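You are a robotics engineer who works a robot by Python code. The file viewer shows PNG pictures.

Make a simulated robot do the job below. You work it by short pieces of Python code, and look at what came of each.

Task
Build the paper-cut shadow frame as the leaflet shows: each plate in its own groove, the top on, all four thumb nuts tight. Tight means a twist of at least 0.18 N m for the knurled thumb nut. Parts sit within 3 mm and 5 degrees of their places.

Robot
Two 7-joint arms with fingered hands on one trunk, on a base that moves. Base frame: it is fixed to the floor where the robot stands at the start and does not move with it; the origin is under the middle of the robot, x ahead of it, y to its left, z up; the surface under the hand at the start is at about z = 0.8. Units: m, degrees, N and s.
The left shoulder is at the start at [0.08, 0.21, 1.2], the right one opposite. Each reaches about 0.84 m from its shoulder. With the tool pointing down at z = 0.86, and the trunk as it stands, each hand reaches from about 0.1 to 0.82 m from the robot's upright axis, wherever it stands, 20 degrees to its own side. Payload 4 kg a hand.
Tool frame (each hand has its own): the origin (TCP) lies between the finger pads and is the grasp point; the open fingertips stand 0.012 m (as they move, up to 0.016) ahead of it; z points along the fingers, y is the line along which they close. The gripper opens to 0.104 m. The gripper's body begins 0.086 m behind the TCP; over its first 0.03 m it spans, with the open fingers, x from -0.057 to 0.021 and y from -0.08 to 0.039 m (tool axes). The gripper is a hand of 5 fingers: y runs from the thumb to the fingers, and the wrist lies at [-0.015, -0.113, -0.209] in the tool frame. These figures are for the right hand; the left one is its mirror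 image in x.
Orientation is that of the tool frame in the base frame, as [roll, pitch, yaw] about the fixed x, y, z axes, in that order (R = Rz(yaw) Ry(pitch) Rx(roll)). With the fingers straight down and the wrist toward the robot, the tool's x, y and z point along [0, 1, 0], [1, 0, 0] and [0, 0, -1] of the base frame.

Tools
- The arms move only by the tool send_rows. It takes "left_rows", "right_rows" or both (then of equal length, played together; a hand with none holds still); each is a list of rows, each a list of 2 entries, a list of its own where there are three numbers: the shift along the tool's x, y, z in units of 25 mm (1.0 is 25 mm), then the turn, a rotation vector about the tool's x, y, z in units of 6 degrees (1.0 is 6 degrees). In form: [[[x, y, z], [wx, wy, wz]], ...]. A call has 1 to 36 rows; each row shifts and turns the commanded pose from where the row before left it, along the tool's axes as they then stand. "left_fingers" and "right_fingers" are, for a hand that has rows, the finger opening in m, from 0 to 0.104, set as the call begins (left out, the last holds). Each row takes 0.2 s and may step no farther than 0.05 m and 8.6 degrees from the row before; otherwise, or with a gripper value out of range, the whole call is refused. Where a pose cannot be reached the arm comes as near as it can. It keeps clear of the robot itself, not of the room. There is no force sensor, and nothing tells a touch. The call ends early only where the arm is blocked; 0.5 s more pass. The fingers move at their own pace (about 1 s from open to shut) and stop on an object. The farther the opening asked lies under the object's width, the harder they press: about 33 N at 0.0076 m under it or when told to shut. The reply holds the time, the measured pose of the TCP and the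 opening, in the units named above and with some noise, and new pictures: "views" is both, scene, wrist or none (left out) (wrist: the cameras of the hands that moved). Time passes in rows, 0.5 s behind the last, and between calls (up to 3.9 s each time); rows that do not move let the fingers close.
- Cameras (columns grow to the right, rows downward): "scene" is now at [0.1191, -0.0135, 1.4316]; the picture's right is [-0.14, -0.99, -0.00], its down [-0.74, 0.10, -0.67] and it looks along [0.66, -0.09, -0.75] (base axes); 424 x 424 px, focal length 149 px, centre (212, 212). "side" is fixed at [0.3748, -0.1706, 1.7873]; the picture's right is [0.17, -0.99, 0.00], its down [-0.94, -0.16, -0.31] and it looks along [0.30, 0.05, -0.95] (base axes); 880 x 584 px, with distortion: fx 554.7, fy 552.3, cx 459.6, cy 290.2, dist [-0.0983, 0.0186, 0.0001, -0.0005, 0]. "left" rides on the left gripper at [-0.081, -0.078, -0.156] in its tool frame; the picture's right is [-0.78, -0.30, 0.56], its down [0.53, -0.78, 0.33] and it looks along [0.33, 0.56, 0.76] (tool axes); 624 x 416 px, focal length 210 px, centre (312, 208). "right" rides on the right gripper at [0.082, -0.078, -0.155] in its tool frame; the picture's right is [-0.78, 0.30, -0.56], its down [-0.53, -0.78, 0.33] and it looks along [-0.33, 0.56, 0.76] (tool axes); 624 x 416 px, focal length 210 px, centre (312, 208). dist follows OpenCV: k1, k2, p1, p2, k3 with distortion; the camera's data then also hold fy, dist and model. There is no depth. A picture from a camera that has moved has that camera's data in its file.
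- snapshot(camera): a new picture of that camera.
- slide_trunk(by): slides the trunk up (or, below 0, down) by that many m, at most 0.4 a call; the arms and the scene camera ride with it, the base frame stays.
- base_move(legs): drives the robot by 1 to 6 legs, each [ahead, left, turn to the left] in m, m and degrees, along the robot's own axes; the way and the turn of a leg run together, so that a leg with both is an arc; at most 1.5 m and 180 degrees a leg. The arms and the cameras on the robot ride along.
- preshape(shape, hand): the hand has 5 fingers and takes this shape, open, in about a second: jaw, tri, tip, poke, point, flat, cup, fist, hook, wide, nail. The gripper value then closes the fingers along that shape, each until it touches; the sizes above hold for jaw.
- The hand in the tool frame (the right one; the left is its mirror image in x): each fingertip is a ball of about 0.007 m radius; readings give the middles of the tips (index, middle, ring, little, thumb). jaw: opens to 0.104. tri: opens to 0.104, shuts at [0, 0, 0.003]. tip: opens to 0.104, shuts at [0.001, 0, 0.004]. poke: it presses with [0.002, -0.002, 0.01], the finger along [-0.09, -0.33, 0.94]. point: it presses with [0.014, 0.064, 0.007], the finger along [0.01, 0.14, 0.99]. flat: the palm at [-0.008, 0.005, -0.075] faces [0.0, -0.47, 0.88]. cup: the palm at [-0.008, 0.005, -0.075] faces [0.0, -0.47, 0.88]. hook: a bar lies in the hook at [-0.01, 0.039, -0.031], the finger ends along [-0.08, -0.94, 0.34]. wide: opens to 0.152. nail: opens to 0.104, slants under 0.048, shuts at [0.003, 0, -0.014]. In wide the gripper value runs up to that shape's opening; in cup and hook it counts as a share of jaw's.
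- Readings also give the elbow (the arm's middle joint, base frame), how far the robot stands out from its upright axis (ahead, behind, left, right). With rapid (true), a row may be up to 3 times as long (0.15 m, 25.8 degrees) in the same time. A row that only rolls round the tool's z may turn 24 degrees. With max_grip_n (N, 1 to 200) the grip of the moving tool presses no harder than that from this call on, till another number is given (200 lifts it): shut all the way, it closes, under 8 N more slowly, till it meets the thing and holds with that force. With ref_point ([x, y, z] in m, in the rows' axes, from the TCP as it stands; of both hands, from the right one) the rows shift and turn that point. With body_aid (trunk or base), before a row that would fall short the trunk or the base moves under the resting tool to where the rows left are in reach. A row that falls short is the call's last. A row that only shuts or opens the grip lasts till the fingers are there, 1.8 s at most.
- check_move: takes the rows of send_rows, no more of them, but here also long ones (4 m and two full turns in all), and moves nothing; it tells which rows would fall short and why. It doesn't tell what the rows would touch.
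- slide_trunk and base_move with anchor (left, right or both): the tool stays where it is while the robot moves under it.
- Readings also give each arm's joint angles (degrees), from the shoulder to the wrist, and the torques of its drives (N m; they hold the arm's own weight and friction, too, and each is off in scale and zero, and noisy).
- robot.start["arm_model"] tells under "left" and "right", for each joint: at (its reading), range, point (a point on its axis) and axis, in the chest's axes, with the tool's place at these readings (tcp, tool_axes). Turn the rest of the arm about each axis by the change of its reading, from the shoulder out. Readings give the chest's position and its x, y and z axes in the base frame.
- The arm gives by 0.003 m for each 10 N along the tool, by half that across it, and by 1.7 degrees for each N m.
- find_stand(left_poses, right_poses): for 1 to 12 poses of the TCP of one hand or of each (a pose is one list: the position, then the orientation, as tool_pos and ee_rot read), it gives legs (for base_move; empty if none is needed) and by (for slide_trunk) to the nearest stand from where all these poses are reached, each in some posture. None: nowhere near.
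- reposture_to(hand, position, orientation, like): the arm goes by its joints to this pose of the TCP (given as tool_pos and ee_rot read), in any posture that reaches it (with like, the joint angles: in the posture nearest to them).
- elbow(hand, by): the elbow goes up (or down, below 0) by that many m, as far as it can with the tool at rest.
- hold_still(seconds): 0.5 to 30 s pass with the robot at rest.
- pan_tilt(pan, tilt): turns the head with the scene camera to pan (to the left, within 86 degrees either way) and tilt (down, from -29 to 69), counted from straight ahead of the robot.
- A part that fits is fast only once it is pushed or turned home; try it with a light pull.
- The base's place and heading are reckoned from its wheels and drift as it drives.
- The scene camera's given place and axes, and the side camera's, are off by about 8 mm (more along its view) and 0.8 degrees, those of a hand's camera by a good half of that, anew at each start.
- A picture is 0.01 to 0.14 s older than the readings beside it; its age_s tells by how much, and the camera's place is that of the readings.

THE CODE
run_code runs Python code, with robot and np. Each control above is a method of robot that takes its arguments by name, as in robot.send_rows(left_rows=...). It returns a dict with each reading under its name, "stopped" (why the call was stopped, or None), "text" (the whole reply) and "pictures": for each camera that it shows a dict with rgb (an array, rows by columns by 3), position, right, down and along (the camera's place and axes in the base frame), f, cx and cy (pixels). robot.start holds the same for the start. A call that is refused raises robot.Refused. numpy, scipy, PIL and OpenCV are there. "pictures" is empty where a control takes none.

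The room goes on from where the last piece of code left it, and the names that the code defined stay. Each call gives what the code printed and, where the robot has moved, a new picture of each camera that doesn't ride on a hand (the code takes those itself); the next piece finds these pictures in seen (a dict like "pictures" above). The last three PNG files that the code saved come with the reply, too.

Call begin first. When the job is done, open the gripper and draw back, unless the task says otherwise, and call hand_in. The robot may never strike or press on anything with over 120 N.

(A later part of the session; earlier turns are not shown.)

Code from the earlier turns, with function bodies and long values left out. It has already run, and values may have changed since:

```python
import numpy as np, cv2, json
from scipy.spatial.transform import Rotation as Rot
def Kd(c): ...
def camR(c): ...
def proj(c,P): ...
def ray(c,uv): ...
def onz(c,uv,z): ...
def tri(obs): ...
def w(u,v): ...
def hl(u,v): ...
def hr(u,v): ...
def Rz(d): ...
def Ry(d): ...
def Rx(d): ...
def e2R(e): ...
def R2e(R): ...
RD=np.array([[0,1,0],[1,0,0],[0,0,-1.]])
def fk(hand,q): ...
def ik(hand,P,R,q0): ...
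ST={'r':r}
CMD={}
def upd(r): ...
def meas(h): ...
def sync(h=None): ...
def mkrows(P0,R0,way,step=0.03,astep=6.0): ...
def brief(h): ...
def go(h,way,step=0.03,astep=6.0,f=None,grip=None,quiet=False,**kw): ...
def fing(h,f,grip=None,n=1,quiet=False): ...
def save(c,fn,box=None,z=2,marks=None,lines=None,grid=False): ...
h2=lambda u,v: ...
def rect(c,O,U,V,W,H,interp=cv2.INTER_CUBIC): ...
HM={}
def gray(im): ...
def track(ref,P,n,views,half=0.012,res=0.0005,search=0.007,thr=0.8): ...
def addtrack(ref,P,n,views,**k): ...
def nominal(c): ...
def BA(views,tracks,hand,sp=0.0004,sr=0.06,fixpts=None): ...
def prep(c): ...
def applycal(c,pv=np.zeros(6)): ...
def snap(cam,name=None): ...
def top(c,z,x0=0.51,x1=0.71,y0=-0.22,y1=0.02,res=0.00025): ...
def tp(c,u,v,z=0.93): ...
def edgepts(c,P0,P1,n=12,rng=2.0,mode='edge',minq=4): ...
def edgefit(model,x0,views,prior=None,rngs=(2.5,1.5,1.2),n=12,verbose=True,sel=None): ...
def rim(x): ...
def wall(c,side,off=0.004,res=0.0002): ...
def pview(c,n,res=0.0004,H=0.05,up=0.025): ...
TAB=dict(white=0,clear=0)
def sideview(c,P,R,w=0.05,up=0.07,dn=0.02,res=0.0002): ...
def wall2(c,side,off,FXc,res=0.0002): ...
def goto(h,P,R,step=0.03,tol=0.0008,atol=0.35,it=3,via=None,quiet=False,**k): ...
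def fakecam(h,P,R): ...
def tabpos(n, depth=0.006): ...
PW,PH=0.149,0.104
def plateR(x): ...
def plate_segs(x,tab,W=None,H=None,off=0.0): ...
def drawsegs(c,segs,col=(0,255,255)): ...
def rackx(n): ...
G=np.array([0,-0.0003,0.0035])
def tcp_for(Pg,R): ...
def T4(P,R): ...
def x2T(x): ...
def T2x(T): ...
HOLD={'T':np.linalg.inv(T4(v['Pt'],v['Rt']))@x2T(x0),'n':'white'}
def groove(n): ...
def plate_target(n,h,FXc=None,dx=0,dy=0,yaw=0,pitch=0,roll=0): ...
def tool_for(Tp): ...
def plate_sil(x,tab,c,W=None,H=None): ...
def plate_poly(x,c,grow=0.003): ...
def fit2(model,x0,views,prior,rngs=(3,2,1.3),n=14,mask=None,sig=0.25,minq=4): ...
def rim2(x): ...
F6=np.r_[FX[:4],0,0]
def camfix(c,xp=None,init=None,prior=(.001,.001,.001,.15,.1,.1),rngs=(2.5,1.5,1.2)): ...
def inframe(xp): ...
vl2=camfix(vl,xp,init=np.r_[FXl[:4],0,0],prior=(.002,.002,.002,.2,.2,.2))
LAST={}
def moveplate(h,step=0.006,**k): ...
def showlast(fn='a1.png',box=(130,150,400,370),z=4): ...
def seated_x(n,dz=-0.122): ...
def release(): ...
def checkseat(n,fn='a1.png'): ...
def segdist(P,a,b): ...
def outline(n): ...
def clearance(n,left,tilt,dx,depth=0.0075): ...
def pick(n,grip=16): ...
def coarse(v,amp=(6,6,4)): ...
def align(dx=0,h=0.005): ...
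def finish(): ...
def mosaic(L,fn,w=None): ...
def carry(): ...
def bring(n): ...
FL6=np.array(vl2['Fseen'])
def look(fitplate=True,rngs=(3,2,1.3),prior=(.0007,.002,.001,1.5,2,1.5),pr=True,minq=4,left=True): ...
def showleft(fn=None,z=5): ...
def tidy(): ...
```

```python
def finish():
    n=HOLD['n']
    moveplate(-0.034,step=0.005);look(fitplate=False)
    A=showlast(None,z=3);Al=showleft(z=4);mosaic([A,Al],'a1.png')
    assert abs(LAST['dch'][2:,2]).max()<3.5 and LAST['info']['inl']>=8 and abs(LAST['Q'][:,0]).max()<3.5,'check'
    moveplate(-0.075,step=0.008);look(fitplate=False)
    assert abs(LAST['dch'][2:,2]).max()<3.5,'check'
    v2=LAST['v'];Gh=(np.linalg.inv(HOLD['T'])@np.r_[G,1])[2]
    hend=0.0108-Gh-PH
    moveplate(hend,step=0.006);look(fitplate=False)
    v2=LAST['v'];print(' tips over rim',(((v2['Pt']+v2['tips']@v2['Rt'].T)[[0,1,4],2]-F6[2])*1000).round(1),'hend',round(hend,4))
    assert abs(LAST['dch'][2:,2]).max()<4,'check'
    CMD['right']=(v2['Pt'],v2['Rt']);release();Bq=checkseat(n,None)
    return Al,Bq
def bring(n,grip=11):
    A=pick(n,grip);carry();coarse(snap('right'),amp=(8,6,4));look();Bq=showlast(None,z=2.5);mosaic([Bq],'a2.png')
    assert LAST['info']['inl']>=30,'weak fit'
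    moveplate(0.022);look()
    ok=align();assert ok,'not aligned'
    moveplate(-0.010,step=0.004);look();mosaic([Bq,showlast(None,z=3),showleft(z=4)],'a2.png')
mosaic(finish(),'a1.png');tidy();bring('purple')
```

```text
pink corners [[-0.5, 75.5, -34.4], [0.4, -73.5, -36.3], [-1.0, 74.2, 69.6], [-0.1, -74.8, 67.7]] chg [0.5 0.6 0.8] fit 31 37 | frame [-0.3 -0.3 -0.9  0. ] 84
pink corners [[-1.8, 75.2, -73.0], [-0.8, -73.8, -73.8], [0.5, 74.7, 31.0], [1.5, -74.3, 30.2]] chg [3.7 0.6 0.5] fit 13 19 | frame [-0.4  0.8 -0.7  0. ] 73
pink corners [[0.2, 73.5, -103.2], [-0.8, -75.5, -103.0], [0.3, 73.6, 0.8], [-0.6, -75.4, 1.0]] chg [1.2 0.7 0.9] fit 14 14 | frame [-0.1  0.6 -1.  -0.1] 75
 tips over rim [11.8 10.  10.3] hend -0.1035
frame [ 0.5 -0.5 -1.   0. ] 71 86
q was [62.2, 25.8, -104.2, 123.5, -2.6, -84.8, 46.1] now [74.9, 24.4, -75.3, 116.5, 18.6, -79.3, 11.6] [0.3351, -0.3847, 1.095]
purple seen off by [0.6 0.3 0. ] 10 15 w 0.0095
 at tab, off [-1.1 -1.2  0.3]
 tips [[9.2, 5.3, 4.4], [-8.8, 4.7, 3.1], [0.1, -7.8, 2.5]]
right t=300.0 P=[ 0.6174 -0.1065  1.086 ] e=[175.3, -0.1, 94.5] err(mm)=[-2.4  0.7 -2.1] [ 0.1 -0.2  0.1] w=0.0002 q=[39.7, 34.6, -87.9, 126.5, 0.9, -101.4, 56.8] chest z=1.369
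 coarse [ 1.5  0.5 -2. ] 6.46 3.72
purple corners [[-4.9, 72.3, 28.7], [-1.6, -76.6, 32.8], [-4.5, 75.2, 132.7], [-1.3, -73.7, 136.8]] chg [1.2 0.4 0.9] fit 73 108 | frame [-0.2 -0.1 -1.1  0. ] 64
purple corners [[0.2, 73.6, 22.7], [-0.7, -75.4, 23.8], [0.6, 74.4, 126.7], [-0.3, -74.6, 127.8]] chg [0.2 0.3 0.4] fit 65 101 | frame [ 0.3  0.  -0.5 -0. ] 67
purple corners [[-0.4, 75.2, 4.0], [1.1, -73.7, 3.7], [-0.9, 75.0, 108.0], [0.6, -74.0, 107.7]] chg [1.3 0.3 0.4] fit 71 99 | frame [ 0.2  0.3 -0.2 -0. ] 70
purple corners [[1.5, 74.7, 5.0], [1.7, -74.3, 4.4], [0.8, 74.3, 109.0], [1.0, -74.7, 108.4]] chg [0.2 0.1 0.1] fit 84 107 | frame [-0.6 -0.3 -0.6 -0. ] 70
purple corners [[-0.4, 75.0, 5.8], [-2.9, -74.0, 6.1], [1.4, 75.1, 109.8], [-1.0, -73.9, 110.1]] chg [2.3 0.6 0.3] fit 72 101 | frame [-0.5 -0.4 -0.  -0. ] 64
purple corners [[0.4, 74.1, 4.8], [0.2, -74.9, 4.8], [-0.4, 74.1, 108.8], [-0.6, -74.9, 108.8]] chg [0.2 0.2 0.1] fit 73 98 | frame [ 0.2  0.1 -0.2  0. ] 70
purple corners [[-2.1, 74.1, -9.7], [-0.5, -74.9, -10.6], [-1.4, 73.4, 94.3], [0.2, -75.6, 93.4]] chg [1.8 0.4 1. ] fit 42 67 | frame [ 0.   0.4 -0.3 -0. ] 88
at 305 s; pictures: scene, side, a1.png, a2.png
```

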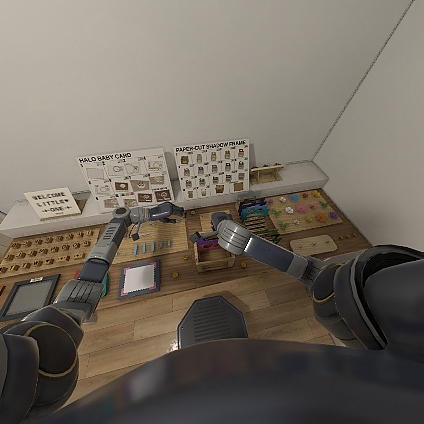

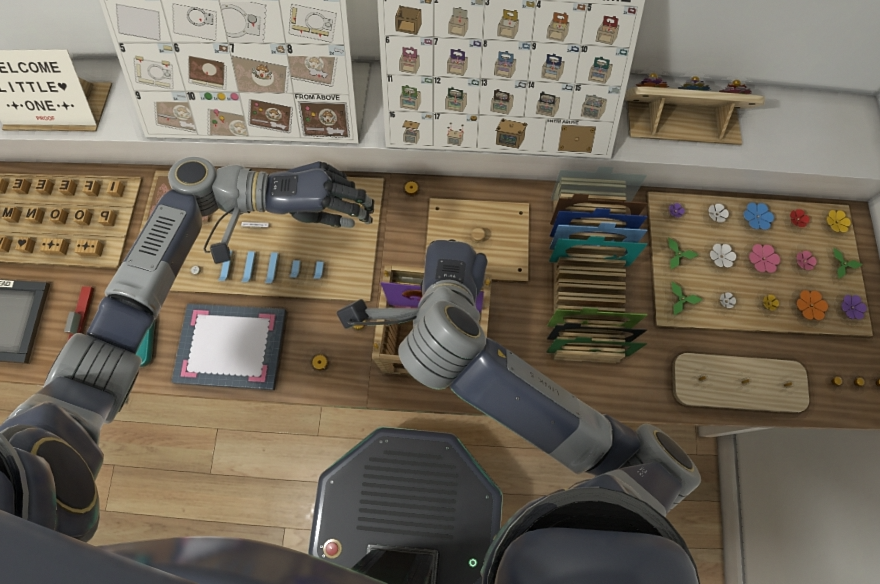

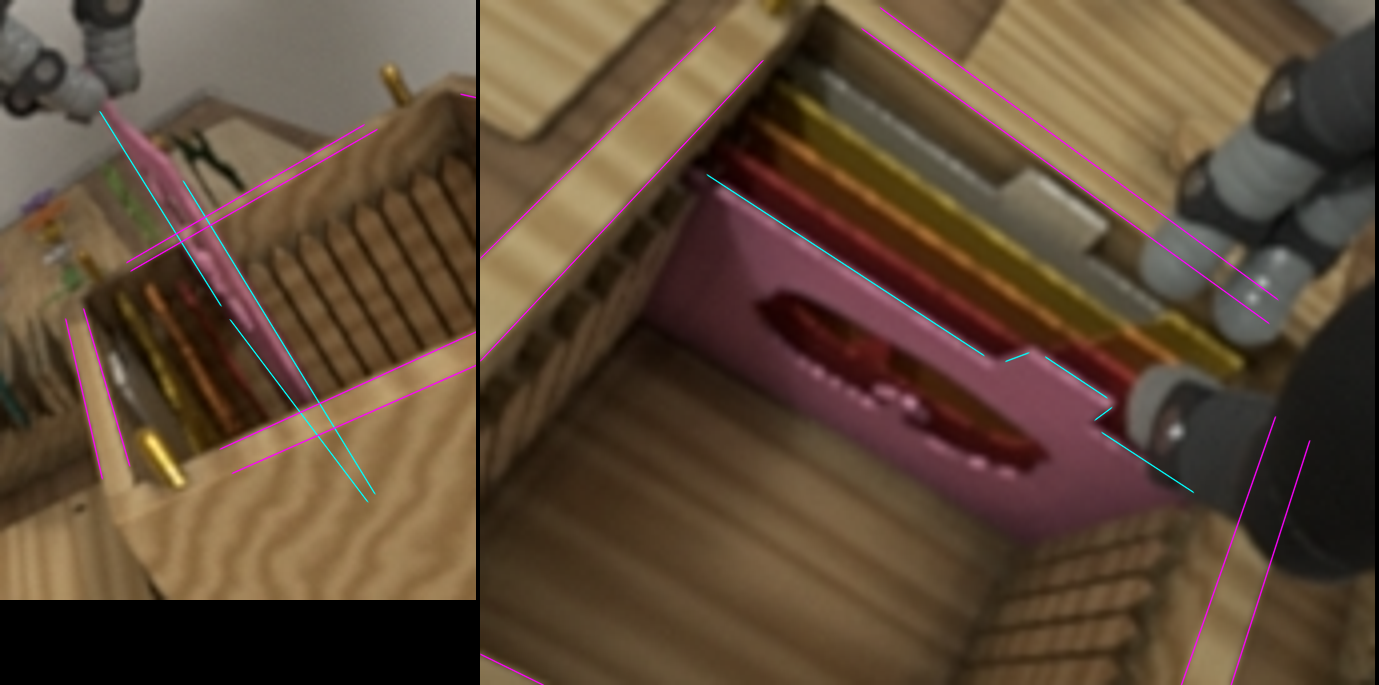

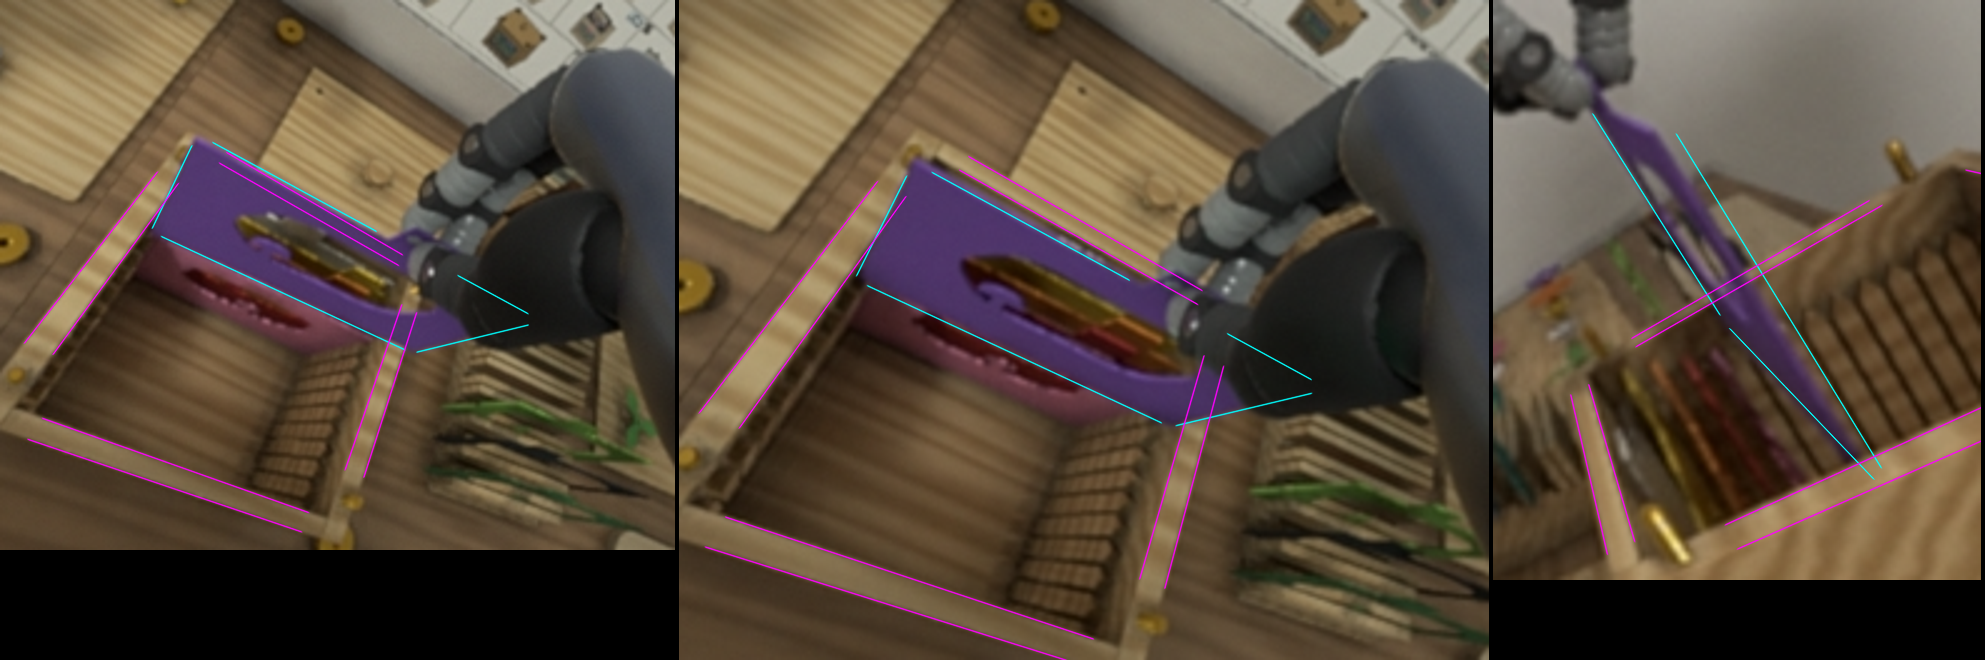

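```python
def visible(c,si,P,h,isleft):
    if isleft and si<2: return False
    if h>-0.012 and not isleft: return True
    if si>3: return h>0.003
    if si<2: return True
    return P[2]>F6[2]+(0.012 if isleft else 0.004)
def coarse2(xp,v2,w2,amp=(3.5,2.5,2.5),st=0.4):
    n=HOLD['n'];Tp=x2T(xp);Pg=v2['Pt']+v2['Rt']@G;h=inframe(xp)[:2,2].mean()/1000
    grid=np.array([(a,b,c_) for a in np.arange(-amp[0],amp[0]+.01,st) for b in np.arange(-amp[1],amp[1]+.01,st) for c_ in np.arange(-amp[2],amp[2]+.01,st)])
    Rs=Tp[:3,:3]@Rot.from_euler('ZYX',grid,degrees=True).as_matrix()@Tp[:3,:3].T;tot=0;cnt=0
    for c in (v2,w2):
        if c is None: continue
        im=cv2.GaussianBlur(c['rgb'].astype(np.float32),(0,0),0.7)
        S=np.array(plate_sil(xp,TAB[n],c));s=(np.arange(12)+.5)/12;si=np.repeat(np.arange(6),12)
        P=(S[:,None,0]+(S[:,None,1]-S[:,None,0])*s[None,:,None]).reshape(-1,3);D=np.repeat(S[:,1]-S[:,0],12,0)
        uv=proj(c,P);d=proj(c,P+D*0.01)-uv;d/=np.linalg.norm(d,axis=1)[:,None];nr=np.c_[-d[:,1],d[:,0]]
        okk=(HM[c['cam']][np.clip(uv[:,1].astype(int),0,415),np.clip(uv[:,0].astype(int),0,623)]>0)&np.array([visible(c,a,b,h,c is w2) for a,b in zip(si,P)])
        if not okk.any(): continue
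        P=P[okk];nr=nr[okk]
        Q=(np.einsum('gij,nj->gni',Rs,P-Pg)+Pg-c['position'])@camR(c).T
        U=Q[...,:2]/Q[...,2:]*c['f']+[311.5,207.5]
        sm=lambda U:cv2.remap(im,U[...,0].astype(np.float32),U[...,1].astype(np.float32),cv2.INTER_LINEAR)
        g=np.linalg.norm(sm(U+nr*1.1)-sm(U-nr*1.1),axis=2);tot=tot+np.sqrt(np.minimum(g,60)).sum(1);cnt+=len(P)
    sc=tot/cnt-0.01*(grid**2).sum(1);j=sc.argmax()
    return T2x(T4(Pg+Rs[j]@(Tp[:3,3]-Pg),Rs[j]@Tp[:3,:3])),grid[j]
def look(fitplate=True,rngs=(2,1.5,1.2),prior=(.001,.002,.0012,1.,1.,1.),pr=True,minq=4,left=True):
    v=snap('right');n=HOLD['n']
    xp=T2x(T4(v['Pt'],v['Rt'])@HOLD['T'])
    v2=camfix(v,xp);xp0=T2x(T4(v2['Pt'],v2['Rt'])@HOLD['T']);views=[v2];w2=None
    if left:
        w2=camfix(snap('left'),xp,init=FL6,prior=(.001,.0005,.001,.1,.1,.1));views.append(w2)
    h=inframe(xp0)[:2,2].mean()/1000
    xp1,gj=coarse2(xp0,v2,w2) if h>-0.05 else (xp0,0)
    def mask(c,si,uv):
        Ps=np.array(plate_sil(xp1,TAB[n],c)[si]);u=proj(c,Ps);s=(uv-u[0])@(u[1]-u[0])/((u[1]-u[0])@(u[1]-u[0]))
        return visible(c,si,Ps[0]+(Ps[1]-Ps[0])*s,h,c is w2)
    xa,ia=fit2(lambda x,c:plate_sil(x,TAB[n],c),xp1,views,prior,rngs=rngs,mask=mask,minq=minq)
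    dch=inframe(xa)-inframe(xp0)
    if fitplate: HOLD['T']=np.linalg.inv(T4(v2['Pt'],v2['Rt']))@x2T(xa)
    LAST.update(v=v2,w=w2,xp=xa,info=ia,Q=inframe(xa),dch=dch,Qpred=inframe(xp0))
    if pr: print(n,'corners',inframe(xa).tolist(),'chg',np.abs(dch).max(0).round(1),'fit',ia['inl'],ia['n'],'| frame',np.round((v2['Fseen']-F6)[:4]*[1000,1000,1000,1],1),v2['info']['inl'])
    return v2
look();mosaic([showlast(None,z=3.5),showleft(z=6)],'a1.png')
```

```text
purple corners [[-2.4, 75.4, -7.0], [-1.5, -73.6, -10.2], [-0.3, 73.1, 97.0], [0.6, -75.8, 93.8]] chg [1.1 1.3 2.7] fit 46 79 | frame [ 0.   0.4 -0.3 -0. ] 88
at 305 s; pictures: a1.png
```

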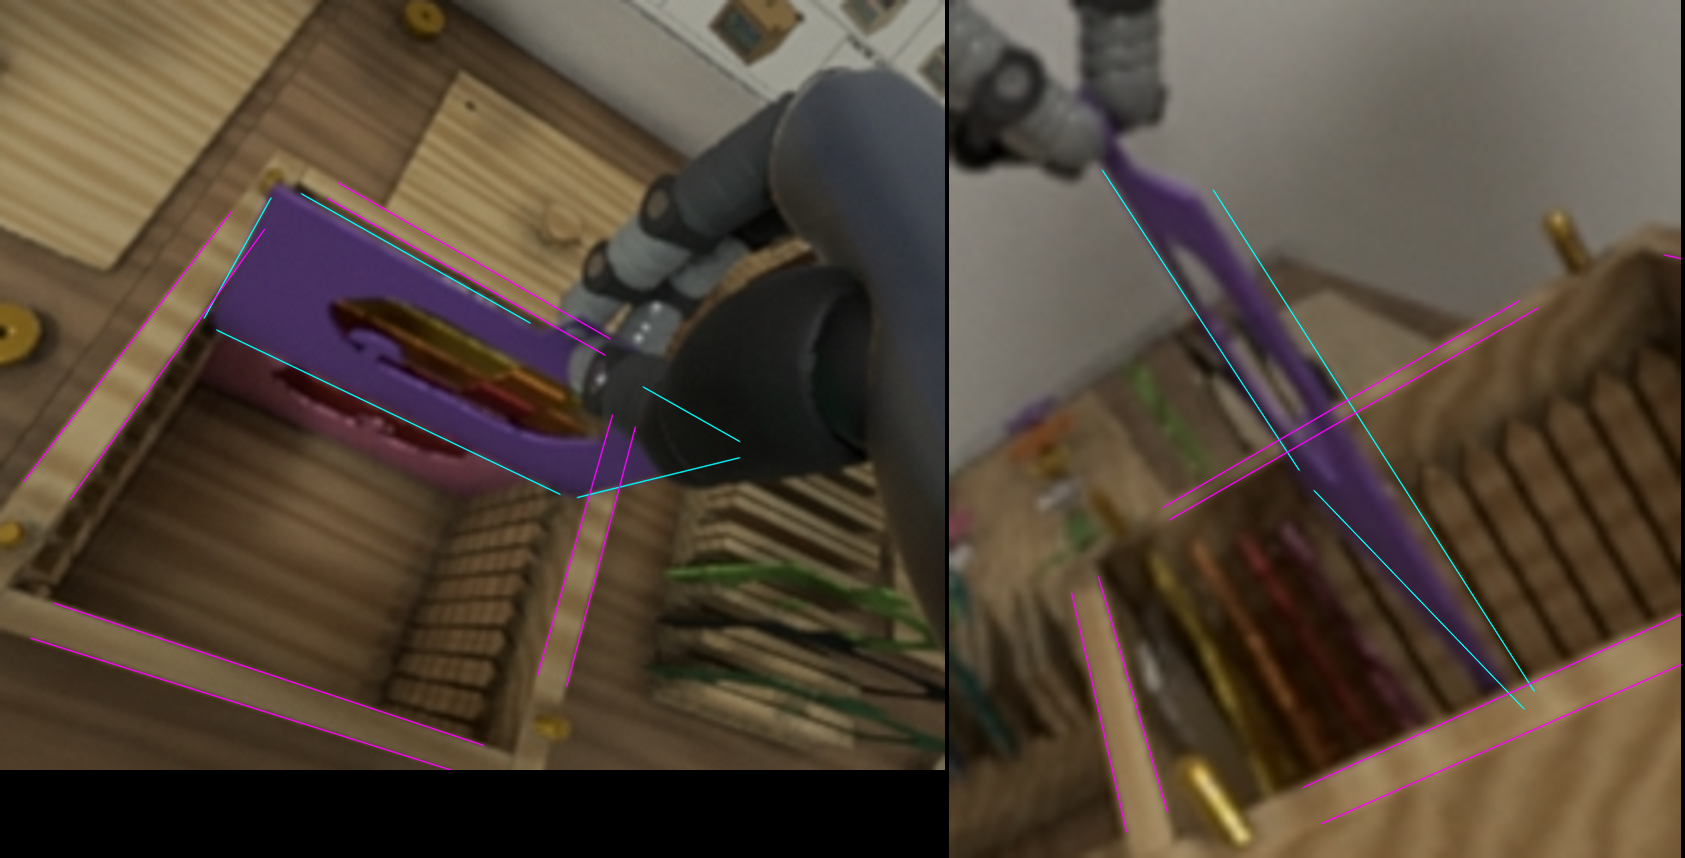

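```python
def plateness(c,n,xp):
    im=c['rgb'].astype(np.float32)
    if n in('clear',): return None
    v=LAST['colview'] if c['cam']=='left' else c
    R=plateR(xp);pts=[xp[:3]+R@np.array([0,y,z]) for y in np.linspace(-0.069,0.069,16) for z in(-0.005,-0.008,-0.095,-0.09)]+[xp[:3]+R@np.array([0,y,z]) for y in(0.069,0.066) for z in np.linspace(-.01,-.09,9)]
    uv=proj(v,pts).astype(int);uv=uv[HM['right'][uv[:,1],uv[:,0]]>0]
    col=np.median(v['rgb'][uv[:,1],uv[:,0]].astype(np.float32),0)
    f=lambda a:np.log(a+12)
    L=f(im);l0=f(col);d=L-l0;lum=d.mean(-1);ch=np.linalg.norm(d-lum[...,None],axis=-1)
    wl=dict(white=.5,black=.45,brown=.35,dgreen=.15).get(n,0.08)
    D=np.sqrt(ch**2+(wl*lum)**2)
    return D,col
def look(fitplate=True,rngs=(3.5,2,1.3),prior=(.0015,.002,.002,1.5,1.5,1.5),pr=True,minq=4,left=True):
    v=snap('right');n=HOLD['n']
    xp=T2x(T4(v['Pt'],v['Rt'])@HOLD['T'])
    v2=camfix(v,xp);xp0=T2x(T4(v2['Pt'],v2['Rt'])@HOLD['T']);w2=None;LAST['colview']=v2
    if left: w2=camfix(snap('left'),xp,init=FL6,prior=(.001,.0005,.001,.1,.1,.1))
    def conv(c):
        if c is None: return None
        o=plateness(c,n,xp0)
        if o is None: return c
        D=np.minimum(o[0],DCAP.get(n,0.55))/DCAP.get(n,0.55);c=dict(c);c['f32']=np.repeat((D*60).astype(np.float32)[...,None],3,2);c['rgb']=c['f32'];return c
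    vc,wc=conv(v2),conv(w2);views=[c for c in(vc,wc) if c is not None]
    h=inframe(xp0)[:2,2].mean()/1000
    xp1,gj=coarse2(xp0,vc,wc) if h>-0.05 else (xp0,0)
    def mask(c,si,uv):
        Ps=np.array(plate_sil(xp1,TAB[n],c)[si]);u=proj(c,Ps);s=(uv-u[0])@(u[1]-u[0])/((u[1]-u[0])@(u[1]-u[0]))
        return visible(c,si,Ps[0]+(Ps[1]-Ps[0])*s,h,c is wc)
    xa,ia=fit2(lambda x,c:plate_sil(x,TAB[n],c),xp1,views,prior,rngs=rngs,mask=mask,minq=minq,sig=0.35)
    dch=inframe(xa)-inframe(xp0)
    if fitplate: HOLD['T']=np.linalg.inv(T4(v2['Pt'],v2['Rt']))@x2T(xa)
    LAST.update(v=v2,w=w2,vc=vc,wc=wc,xp=xa,info=ia,Q=inframe(xa),dch=dch,Qpred=inframe(xp0))
    if pr: print(n,'corners',inframe(xa).tolist(),'chg',np.abs(dch).max(0).round(1),'fit',ia['inl'],ia['n'],'| frame',np.round((v2['Fseen']-F6)[:4]*[1000,1000,1000,1],1),v2['info']['inl'])
    return v2
DCAP={}
look();mosaic([showlast(None,z=3.5),showleft(z=6)],'a1.png')
print('in tool',T2x(T4(np.zeros(3),RD)@HOLD['T']))
mosaic([save((LAST['vc']['rgb']*4).astype(np.uint8),None,(130,150,400,370),z=3),save((LAST['wc']['rgb']*4).astype(np.uint8),None,(360,90,500,250),z=4)],'a2.png')
```

```text
purple corners [[-0.2, 74.0, -10.6], [-0.6, -75.0, -11.5], [1.3, 73.4, 93.4], [0.9, -75.6, 92.5]] chg [2.2 1.4 3.4] fit 71 86 | frame [ 0.   0.4 -0.1 -0. ] 78
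in tool [-0.002   0.0142 -0.0147  0.3942  5.635  -1.1314]
at 305 s; pictures: a1.png, a2.png
```

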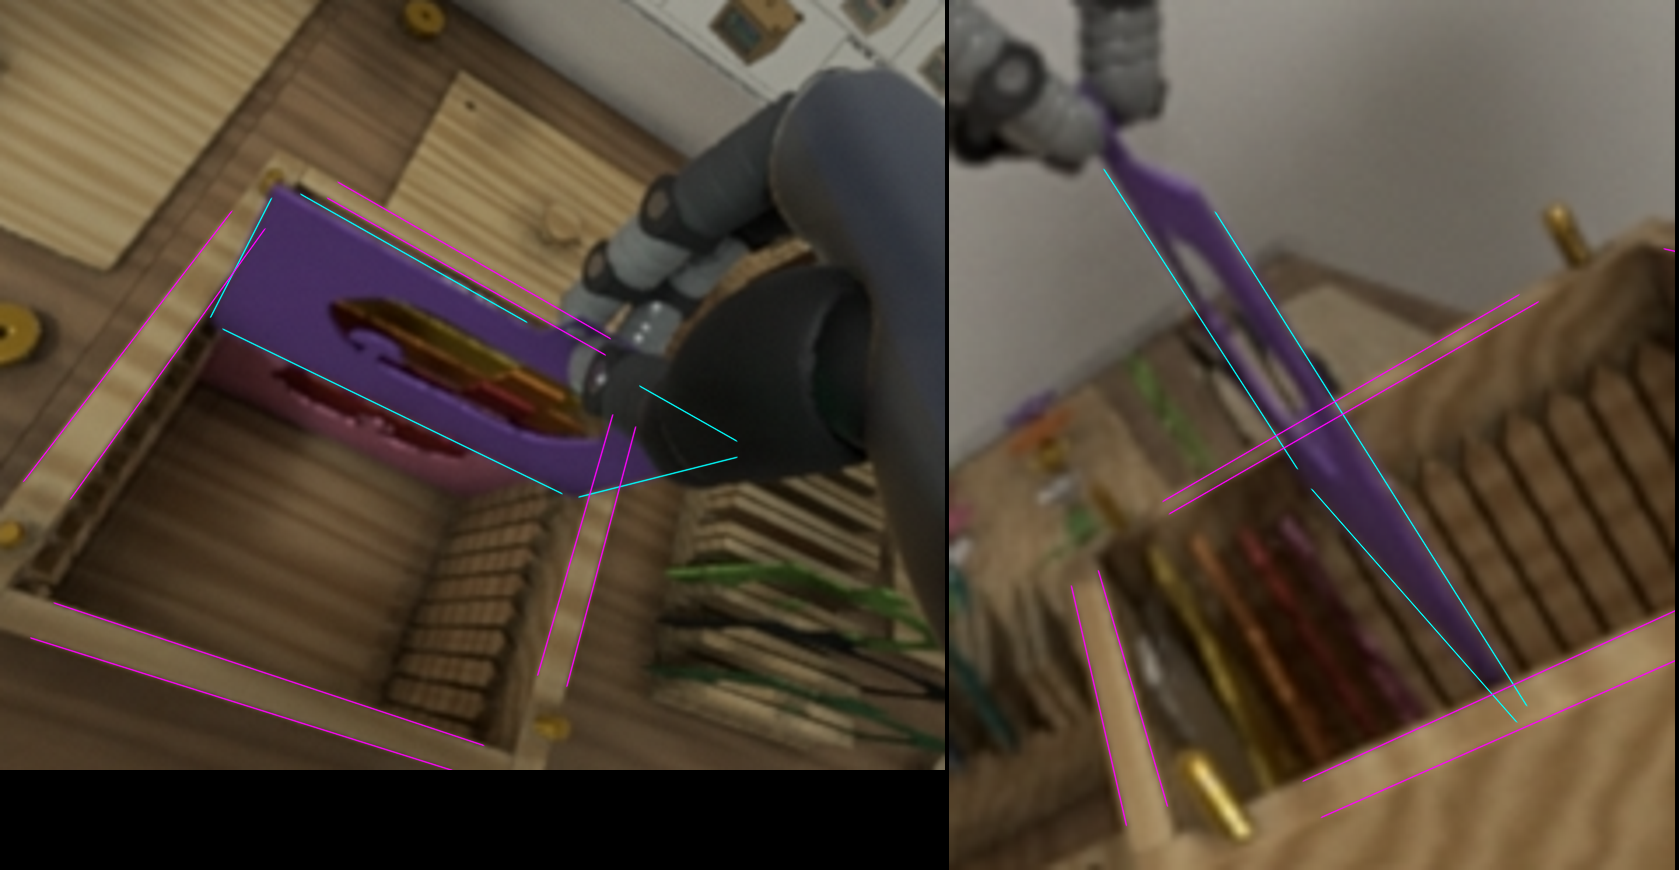

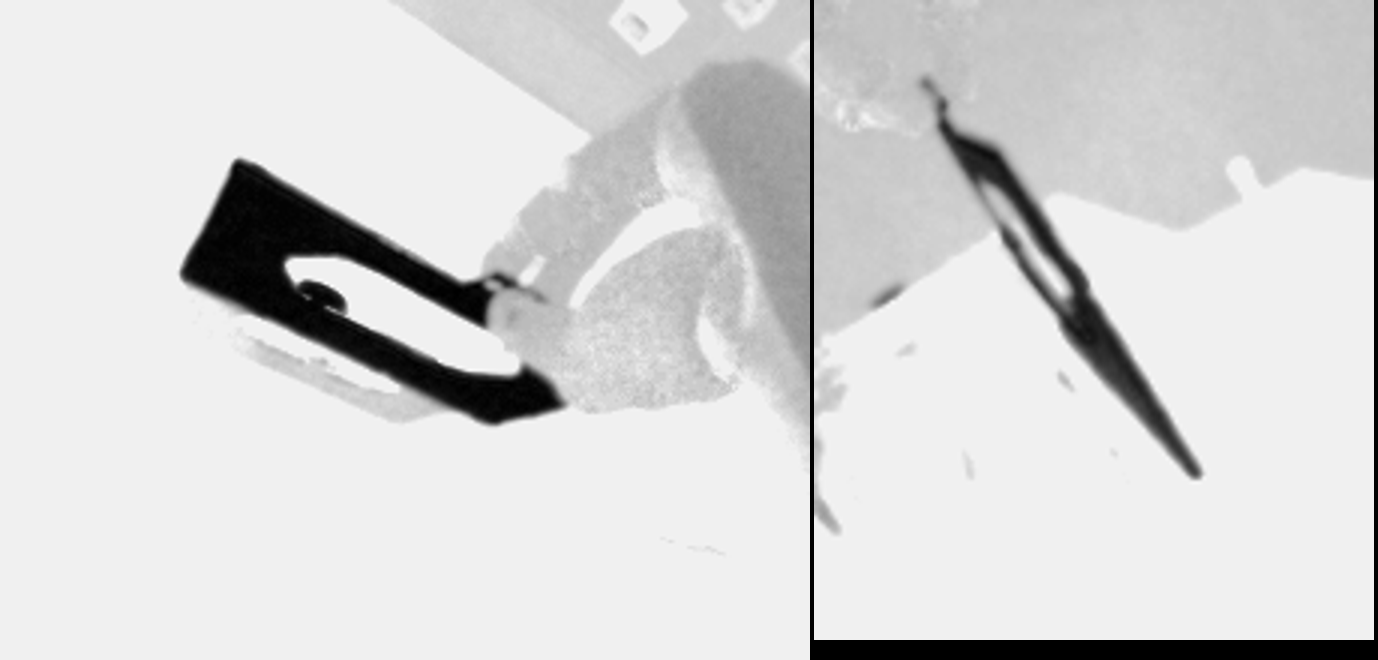

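```python
mosaic(finish(),'a1.png');tidy();bring('lblue',13)
```

```text
purple corners [[1.2, 74.4, -34.0], [0.9, -74.6, -34.0], [-0.0, 74.4, 70.0], [-0.3, -74.6, 69.9]] chg [0.4 0.3 1.8] fit 29 37 | frame [ 0.5  0.2 -1.6 -0. ] 78
purple corners [[-0.5, 74.9, -75.1], [0.0, -74.1, -75.8], [-0.6, 74.5, 28.9], [-0.0, -74.5, 28.2]] chg [0.4 1.3 0.9] fit 17 18 | frame [-0.1 -0.4 -0.8 -0. ] 76
purple corners [[0.3, 75.5, -104.2], [0.2, -73.5, -104.5], [0.3, 75.3, -0.2], [0.2, -73.7, -0.5]] chg [0.8 0.1 0.7] fit 14 14 | frame [ 0.2 -0.3 -0.7  0. ] 73
 tips over rim [ 9.8  9.4 10.8] hend -0.1042
frame [-0.3 -0.5 -1.2 -0. ] 68 82
q was [56.0, 29.6, -107.7, 123.8, -7.8, -89.9, 60.1] now [74.6, 25.0, -75.1, 116.2, 19.2, -79.4, 11.8] [0.3378, -0.3861, 1.096]
lblue seen off by [-0.6 -0.2 -0. ] 13 16 w 0.0106
 at tab, off [-1.5 -0.8  0.3]
 tips [[8.5, 3.9, 4.4], [-10.0, 5.4, 2.7], [-0.4, -7.9, 2.0]]
right t=331.0 P=[ 0.61   -0.0966  1.0858] e=[175.7, 0.2, 94.9] err(mm)=[ 0.9  1.7 -2.1] [-0.2  0.2  0.5] w=0.0003 q=[36.1, 31.9, -85.8, 126.3, -1.8, -103.0, 55.5] chest z=1.3699
 coarse [0.5 3.5 0. ] 7.37 4.03
lblue corners [[-7.4, 74.6, 30.6], [-5.1, -74.4, 32.5], [-0.4, 76.0, 134.3], [1.8, -73.0, 136.2]] chg [0.8 1.  1. ] fit 103 116 | frame [-0.7 -0.2 -0.7 -0. ] 51
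lblue corners [[-0.3, 74.7, 23.4], [-0.0, -74.3, 23.4], [-1.1, 74.7, 127.4], [-0.8, -74.3, 127.4]] chg [0.4 0.3 0.6] fit 105 119 | frame [ 0.7 -0.9 -0.7 -0. ] 57
lblue corners [[-0.6, 75.1, 3.5], [-0.9, -73.9, 2.2], [0.4, 74.2, 107.5], [0.1, -74.8, 106.2]] chg [0.6 0.8 1.7] fit 93 119 | frame [-0.5 -0.2 -0.7  0. ] 49
lblue corners [[0.9, 74.8, -9.0], [1.0, -74.2, -9.0], [1.1, 74.8, 95.0], [1.2, -74.2, 95.0]] chg [0.8 0.8 1.9] fit 66 86 | frame [-0.1 -0.2 -1.8 -0. ] 63
at 335 s; pictures: scene, side, a1.png, a2.png
```

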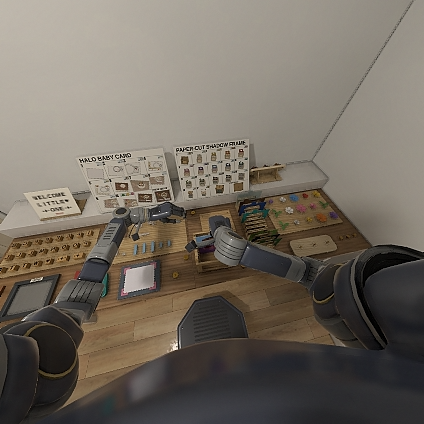

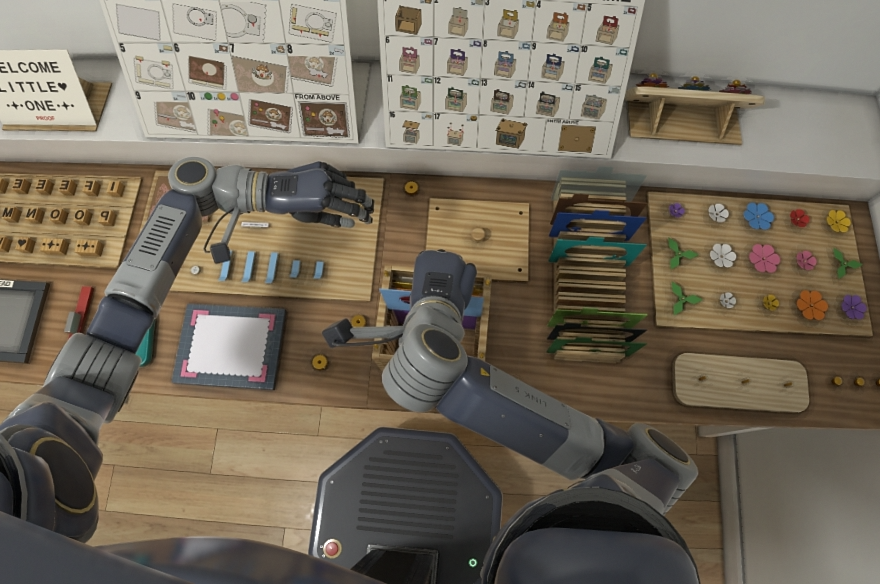

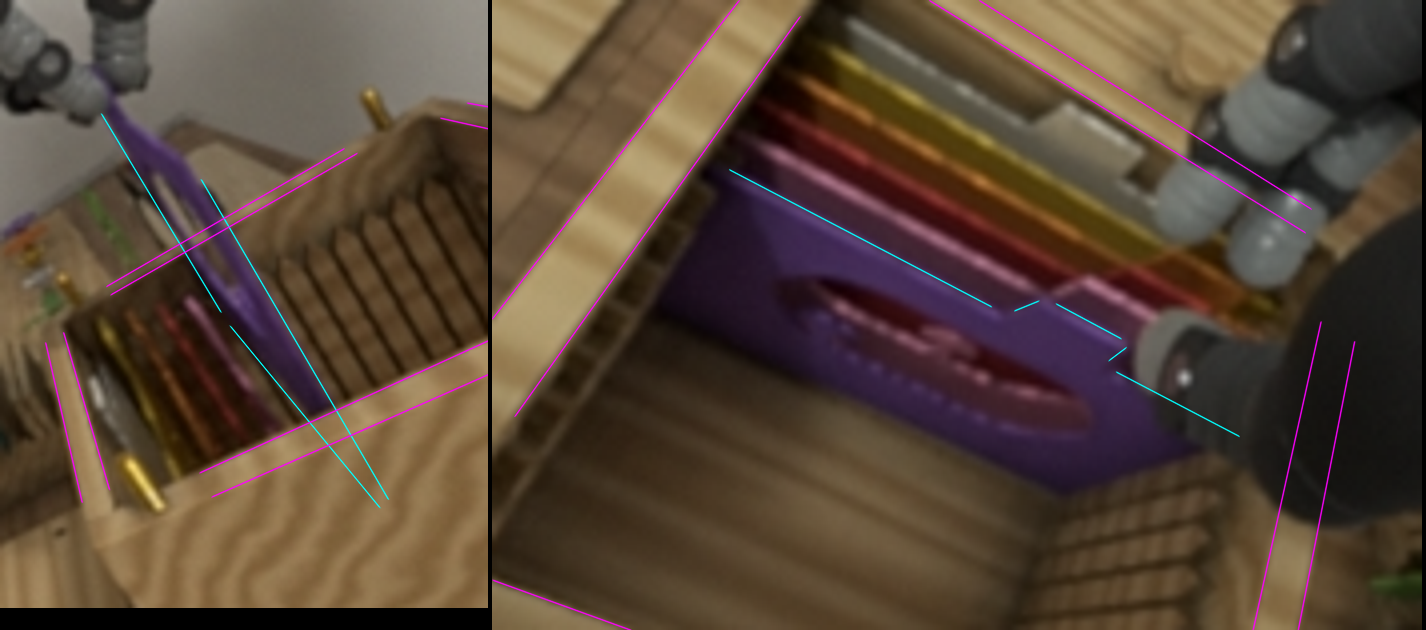

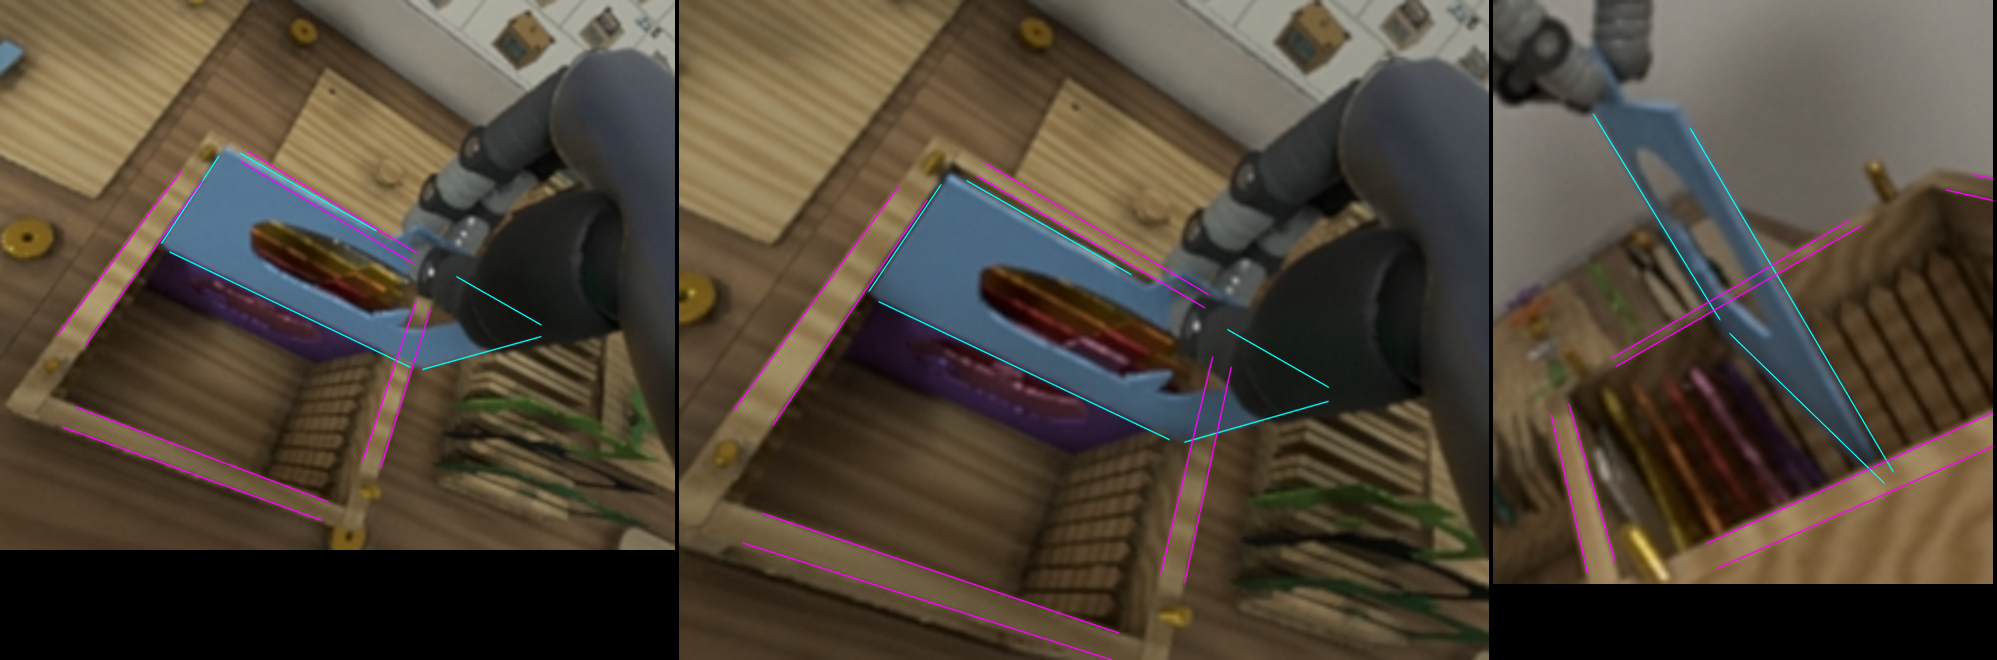

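```python
mosaic(finish(),'a1.png')
r=ST['r'];cp=np.array(r['chest position']);Rb=np.array(r['chest axes']).T
for dz,dxb in((0,0),(0.06,0),(0.06,-0.03)):
    for P,tl in[((0.548,-0.047,1.11),-4.5),((0.548,-0.047,0.95),-4.5),((0.54,-0.098,1.11),-4.5),((0.54,-0.098,0.95),-4.5),((0.89,-0.335,0.975),-4.5),((0.61,-0.335,0.925),-14)]:
        q,err=ik('right',Rb.T@(np.array(P)-cp-[dxb,0,dz]),Rb.T@Rz(4.4)@Ry(tl)@RD,np.array([45,25,-85,124,0,-95,50.]));print(dz,dxb,P,q.round(),round(err,1))
tidy()
```

```text
lblue corners [[-1.4, 76.2, -31.6], [-1.5, -72.7, -33.9], [-1.8, 74.6, 72.4], [-1.8, -74.3, 70.1]] chg [0.5 1.4 2.2] fit 36 39 | frame [-0.  -0.7 -0.5  0. ] 63
lblue corners [[-1.2, 77.0, -71.3], [0.6, -71.9, -75.3], [-0.7, 74.2, 32.7], [1.1, -74.7, 28.7]] chg [1.6 3.4 3.2] fit 18 20 | frame [ 0.5 -0.  -0.5 -0. ] 60
lblue corners [[0.6, 75.6, -101.4], [-0.8, -73.4, -102.6], [0.7, 74.7, 2.6], [-0.7, -74.2, 1.3]] chg [0.9 0.7 0.6] fit 13 14 | frame [ 0.  -0.1 -1.2 -0. ] 57
 tips over rim [11.5 11.7 12. ] hend -0.1031
frame [-0.3  0.1 -0.3 -0.1] 74 79
0 0 (0.548, -0.047, 1.11) [ -25.   13.  -33.  128.  -30. -112.   42.] 0.0
0 0 (0.548, -0.047, 0.95) [  45.   26. -122.  110.  -19.  -88.   81.] 0.0
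0 0 (0.54, -0.098, 1.11) [  26.   11.  -81.  137.  -25. -112.   42.] 0.0
0 0 (0.54, -0.098, 0.95) [  58.   36. -136.  117.  -18.  -86.   86.] 0.0
0 0 (0.89, -0.335, 0.975) [ 45.  48. -61.  60.  37. -48.   6.] 0.0
0 0 (0.61, -0.335, 0.925) [ 73. -25. -21. 108.  38. -59. -68.] 0.0
0.06 0 (0.548, -0.047, 1.11) [  29.   19.  -96.  123.  -20. -104.   62.] 0.0
0.06 0 (0.548, -0.047, 0.95) [  47.   26. -128.   99.  -21.  -80.   88.] 0.0
0.06 0 (0.54, -0.098, 1.11) [  51.   30. -118.  131.  -13. -103.   70.] 0.0
0.06 0 (0.54, -0.098, 0.95) [  59.   34. -142.  106.  -22.  -77.   93.] 0.0
0.06 0 (0.89, -0.335, 0.975) [ 43.  47. -65.  50.  40. -37.   5.] 0.0
0.06 0 (0.61, -0.335, 0.925) [ 104.   55. -144.   96.  -35.  -23.   90.] 7.5
0.06 -0.03 (0.548, -0.047, 1.11) [  26.   23.  -89.  120.  -15. -102.   61.] 0.0
0.06 -0.03 (0.548, -0.047, 0.95) [  50.   22. -122.   97.  -22.  -75.   80.] 0.0
0.06 -0.03 (0.54, -0.098, 1.11) [  54.   25. -111.  128.  -13.  -98.   59.] 0.0
0.06 -0.03 (0.54, -0.098, 0.95) [  60.   33. -136.  103.  -19.  -73.   87.] 0.0
0.06 -0.03 (0.89, -0.335, 0.975) [ 35.  51. -61.  39.  45. -34.  -0.] 0.0
0.06 -0.03 (0.61, -0.335, 0.925) [ 66. -18. -21.  93.  42. -46. -69.] 0.0
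q was [53.9, 29.0, -111.7, 124.1, -14.2, -91.8, 63.7] now [74.9, 24.2, -75.1, 116.4, 18.7, -79.2, 11.4] [0.3354, -0.3844, 1.0979]
at 345 s; pictures: scene, side, a1.png
```

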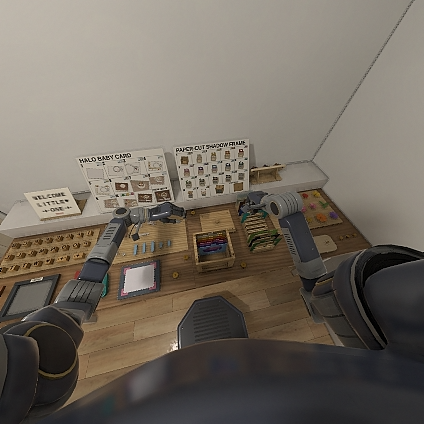

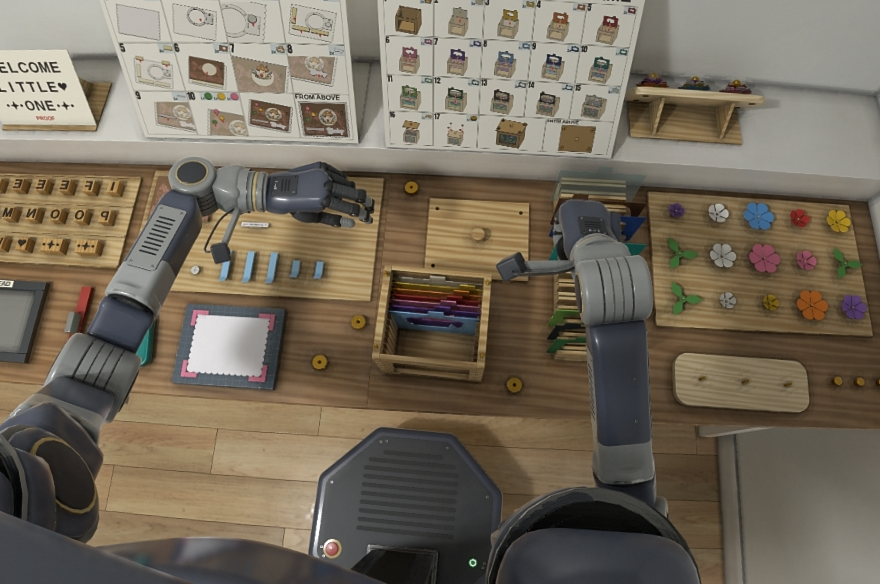

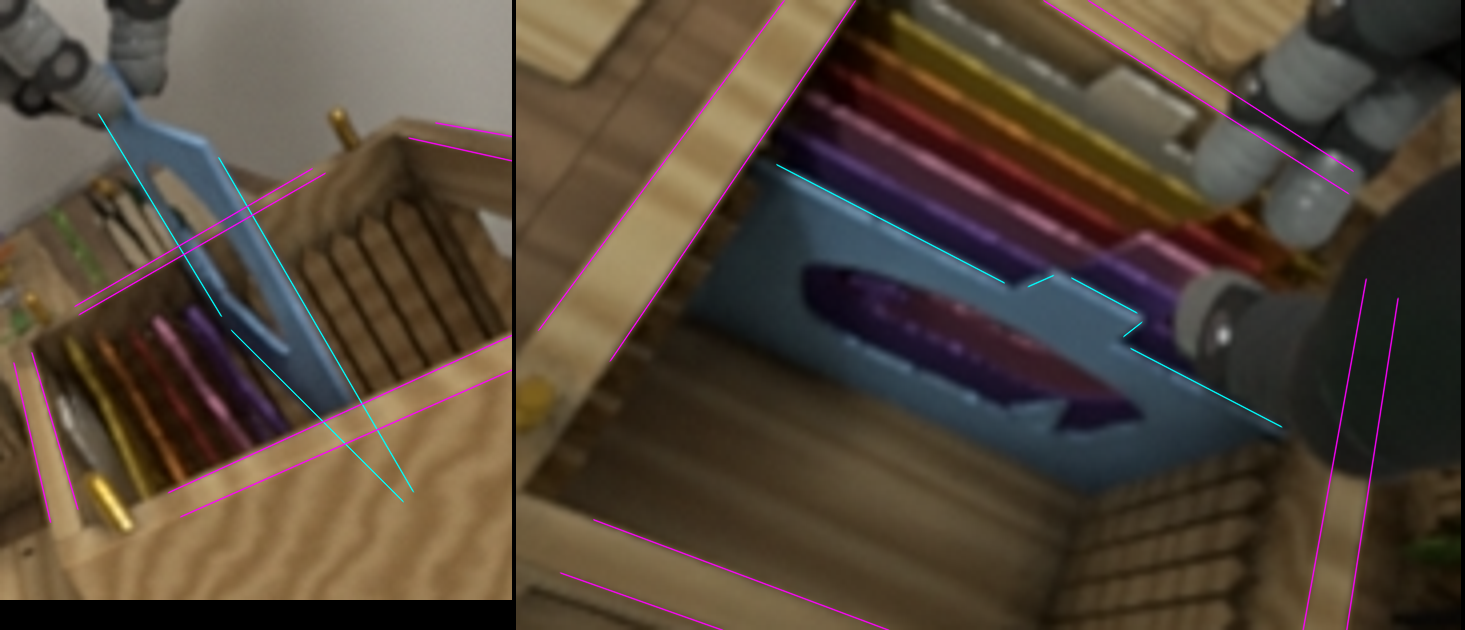

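```python
r=upd(robot.slide_trunk(by=0.04,anchor='both'));print(brief('left'));print(brief('right'));sync()
w=snap('left');w2=camfix(w,None,init=FL6,prior=(.002,.002,.002,.2,.2,.2),rngs=(4,2.5,1.5,1.2));print((w2['Fseen']-FL6)*[1000,1000,1000,1,1,1],w2['info']['inl']);FL6=np.array(w2['Fseen'])
bring('blue',13)
```

```text
left t=346.7 P=[0.72   0.0422 1.0024] e=[137.9, 0.1, 10.0] err(mm)=[ 1.9 -3.  -4.1] [-0.1  0.1  0. ] w=0.0285 q=[34.4, 38.3, -57.8, 44.6, 116.4, -77.2, -107.4] chest z=1.4075
right t=346.7 P=[ 0.7006 -0.2704  1.0592] e=[175.5, 0.0, 95.1] err(mm)=[ 1.7 -0.4 -0.5] [-0.1 -0.  -0. ] w=0.0103 q=[82.6, 16.5, -80.8, 112.7, 14.4, -72.8, 4.8] chest z=1.4075
[-0.1178 -0.323  -1.3419 -0.0476 -0.0035  0.1309] 84
blue seen off by [-0.7 -0.3 -0. ] 2 4 w 0.0085
 at tab, off [ 0.7 -2.8 -1. ]
 at tab, off [-1.1  1.4 -0.9]
 tips [[8.1, 5.8, 4.4], [-8.9, 5.7, 4.2], [0.6, -5.1, 3.0]]
right t=364.0 P=[ 0.5977 -0.0904  1.0856] e=[175.7, 0.1, 94.5] err(mm)=[-0.6 -2.4 -1. ] [-0.1  0.2  0.1] w=0.0003 q=[50.3, 18.6, -100.0, 123.5, -14.6, -94.1, 50.2] chest z=1.41
 coarse [2. 1. 4.] 6.25 3.7
blue corners [[-0.4, 75.7, 33.0], [1.5, -73.3, 34.3], [-2.3, 76.5, 137.0], [-0.5, -72.4, 138.2]] chg [4.9 5.2 8.2] fit 85 103 | frame [ 0.1  0.  -0.6  0. ] 61
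blue corners [[0.4, 74.7, 23.8], [-0.9, -74.3, 23.4], [-0.8, 74.5, 127.8], [-2.1, -74.5, 127.4]] chg [0.9 0.3 0.9] fit 82 100 | frame [-0.2 -0.5 -0.8  0. ] 68
blue corners [[0.2, 75.2, 4.0], [0.4, -73.8, 5.0], [0.3, 75.9, 108.0], [0.6, -73.1, 109.0]] chg [0.4 0.9 0.7] fit 83 102 | frame [-0.7 -0.6 -1.6  0.1] 64
blue corners [[0.3, 75.3, 5.4], [0.2, -73.7, 5.3], [0.2, 75.2, 109.4], [0.0, -73.8, 109.3]] chg [0.2 0.  0.3] fit 79 102 | frame [ 0.4 -0.5 -0.4  0.1] 62
blue corners [[0.3, 74.9, 5.7], [0.3, -74.1, 5.5], [0.3, 74.8, 109.7], [0.4, -74.2, 109.5]] chg [0.1 0.2 0.1] fit 82 102 | frame [ 0.3 -0.1 -0.2  0.1] 62
blue corners [[0.1, 74.4, -13.0], [-0.8, -74.6, -12.7], [0.6, 74.7, 91.0], [-0.3, -74.3, 91.3]] chg [1.7 0.3 3.4] fit 61 77 | frame [ 0.5  0.3 -0.9  0. ] 59
at 368 s; pictures: scene, side
```

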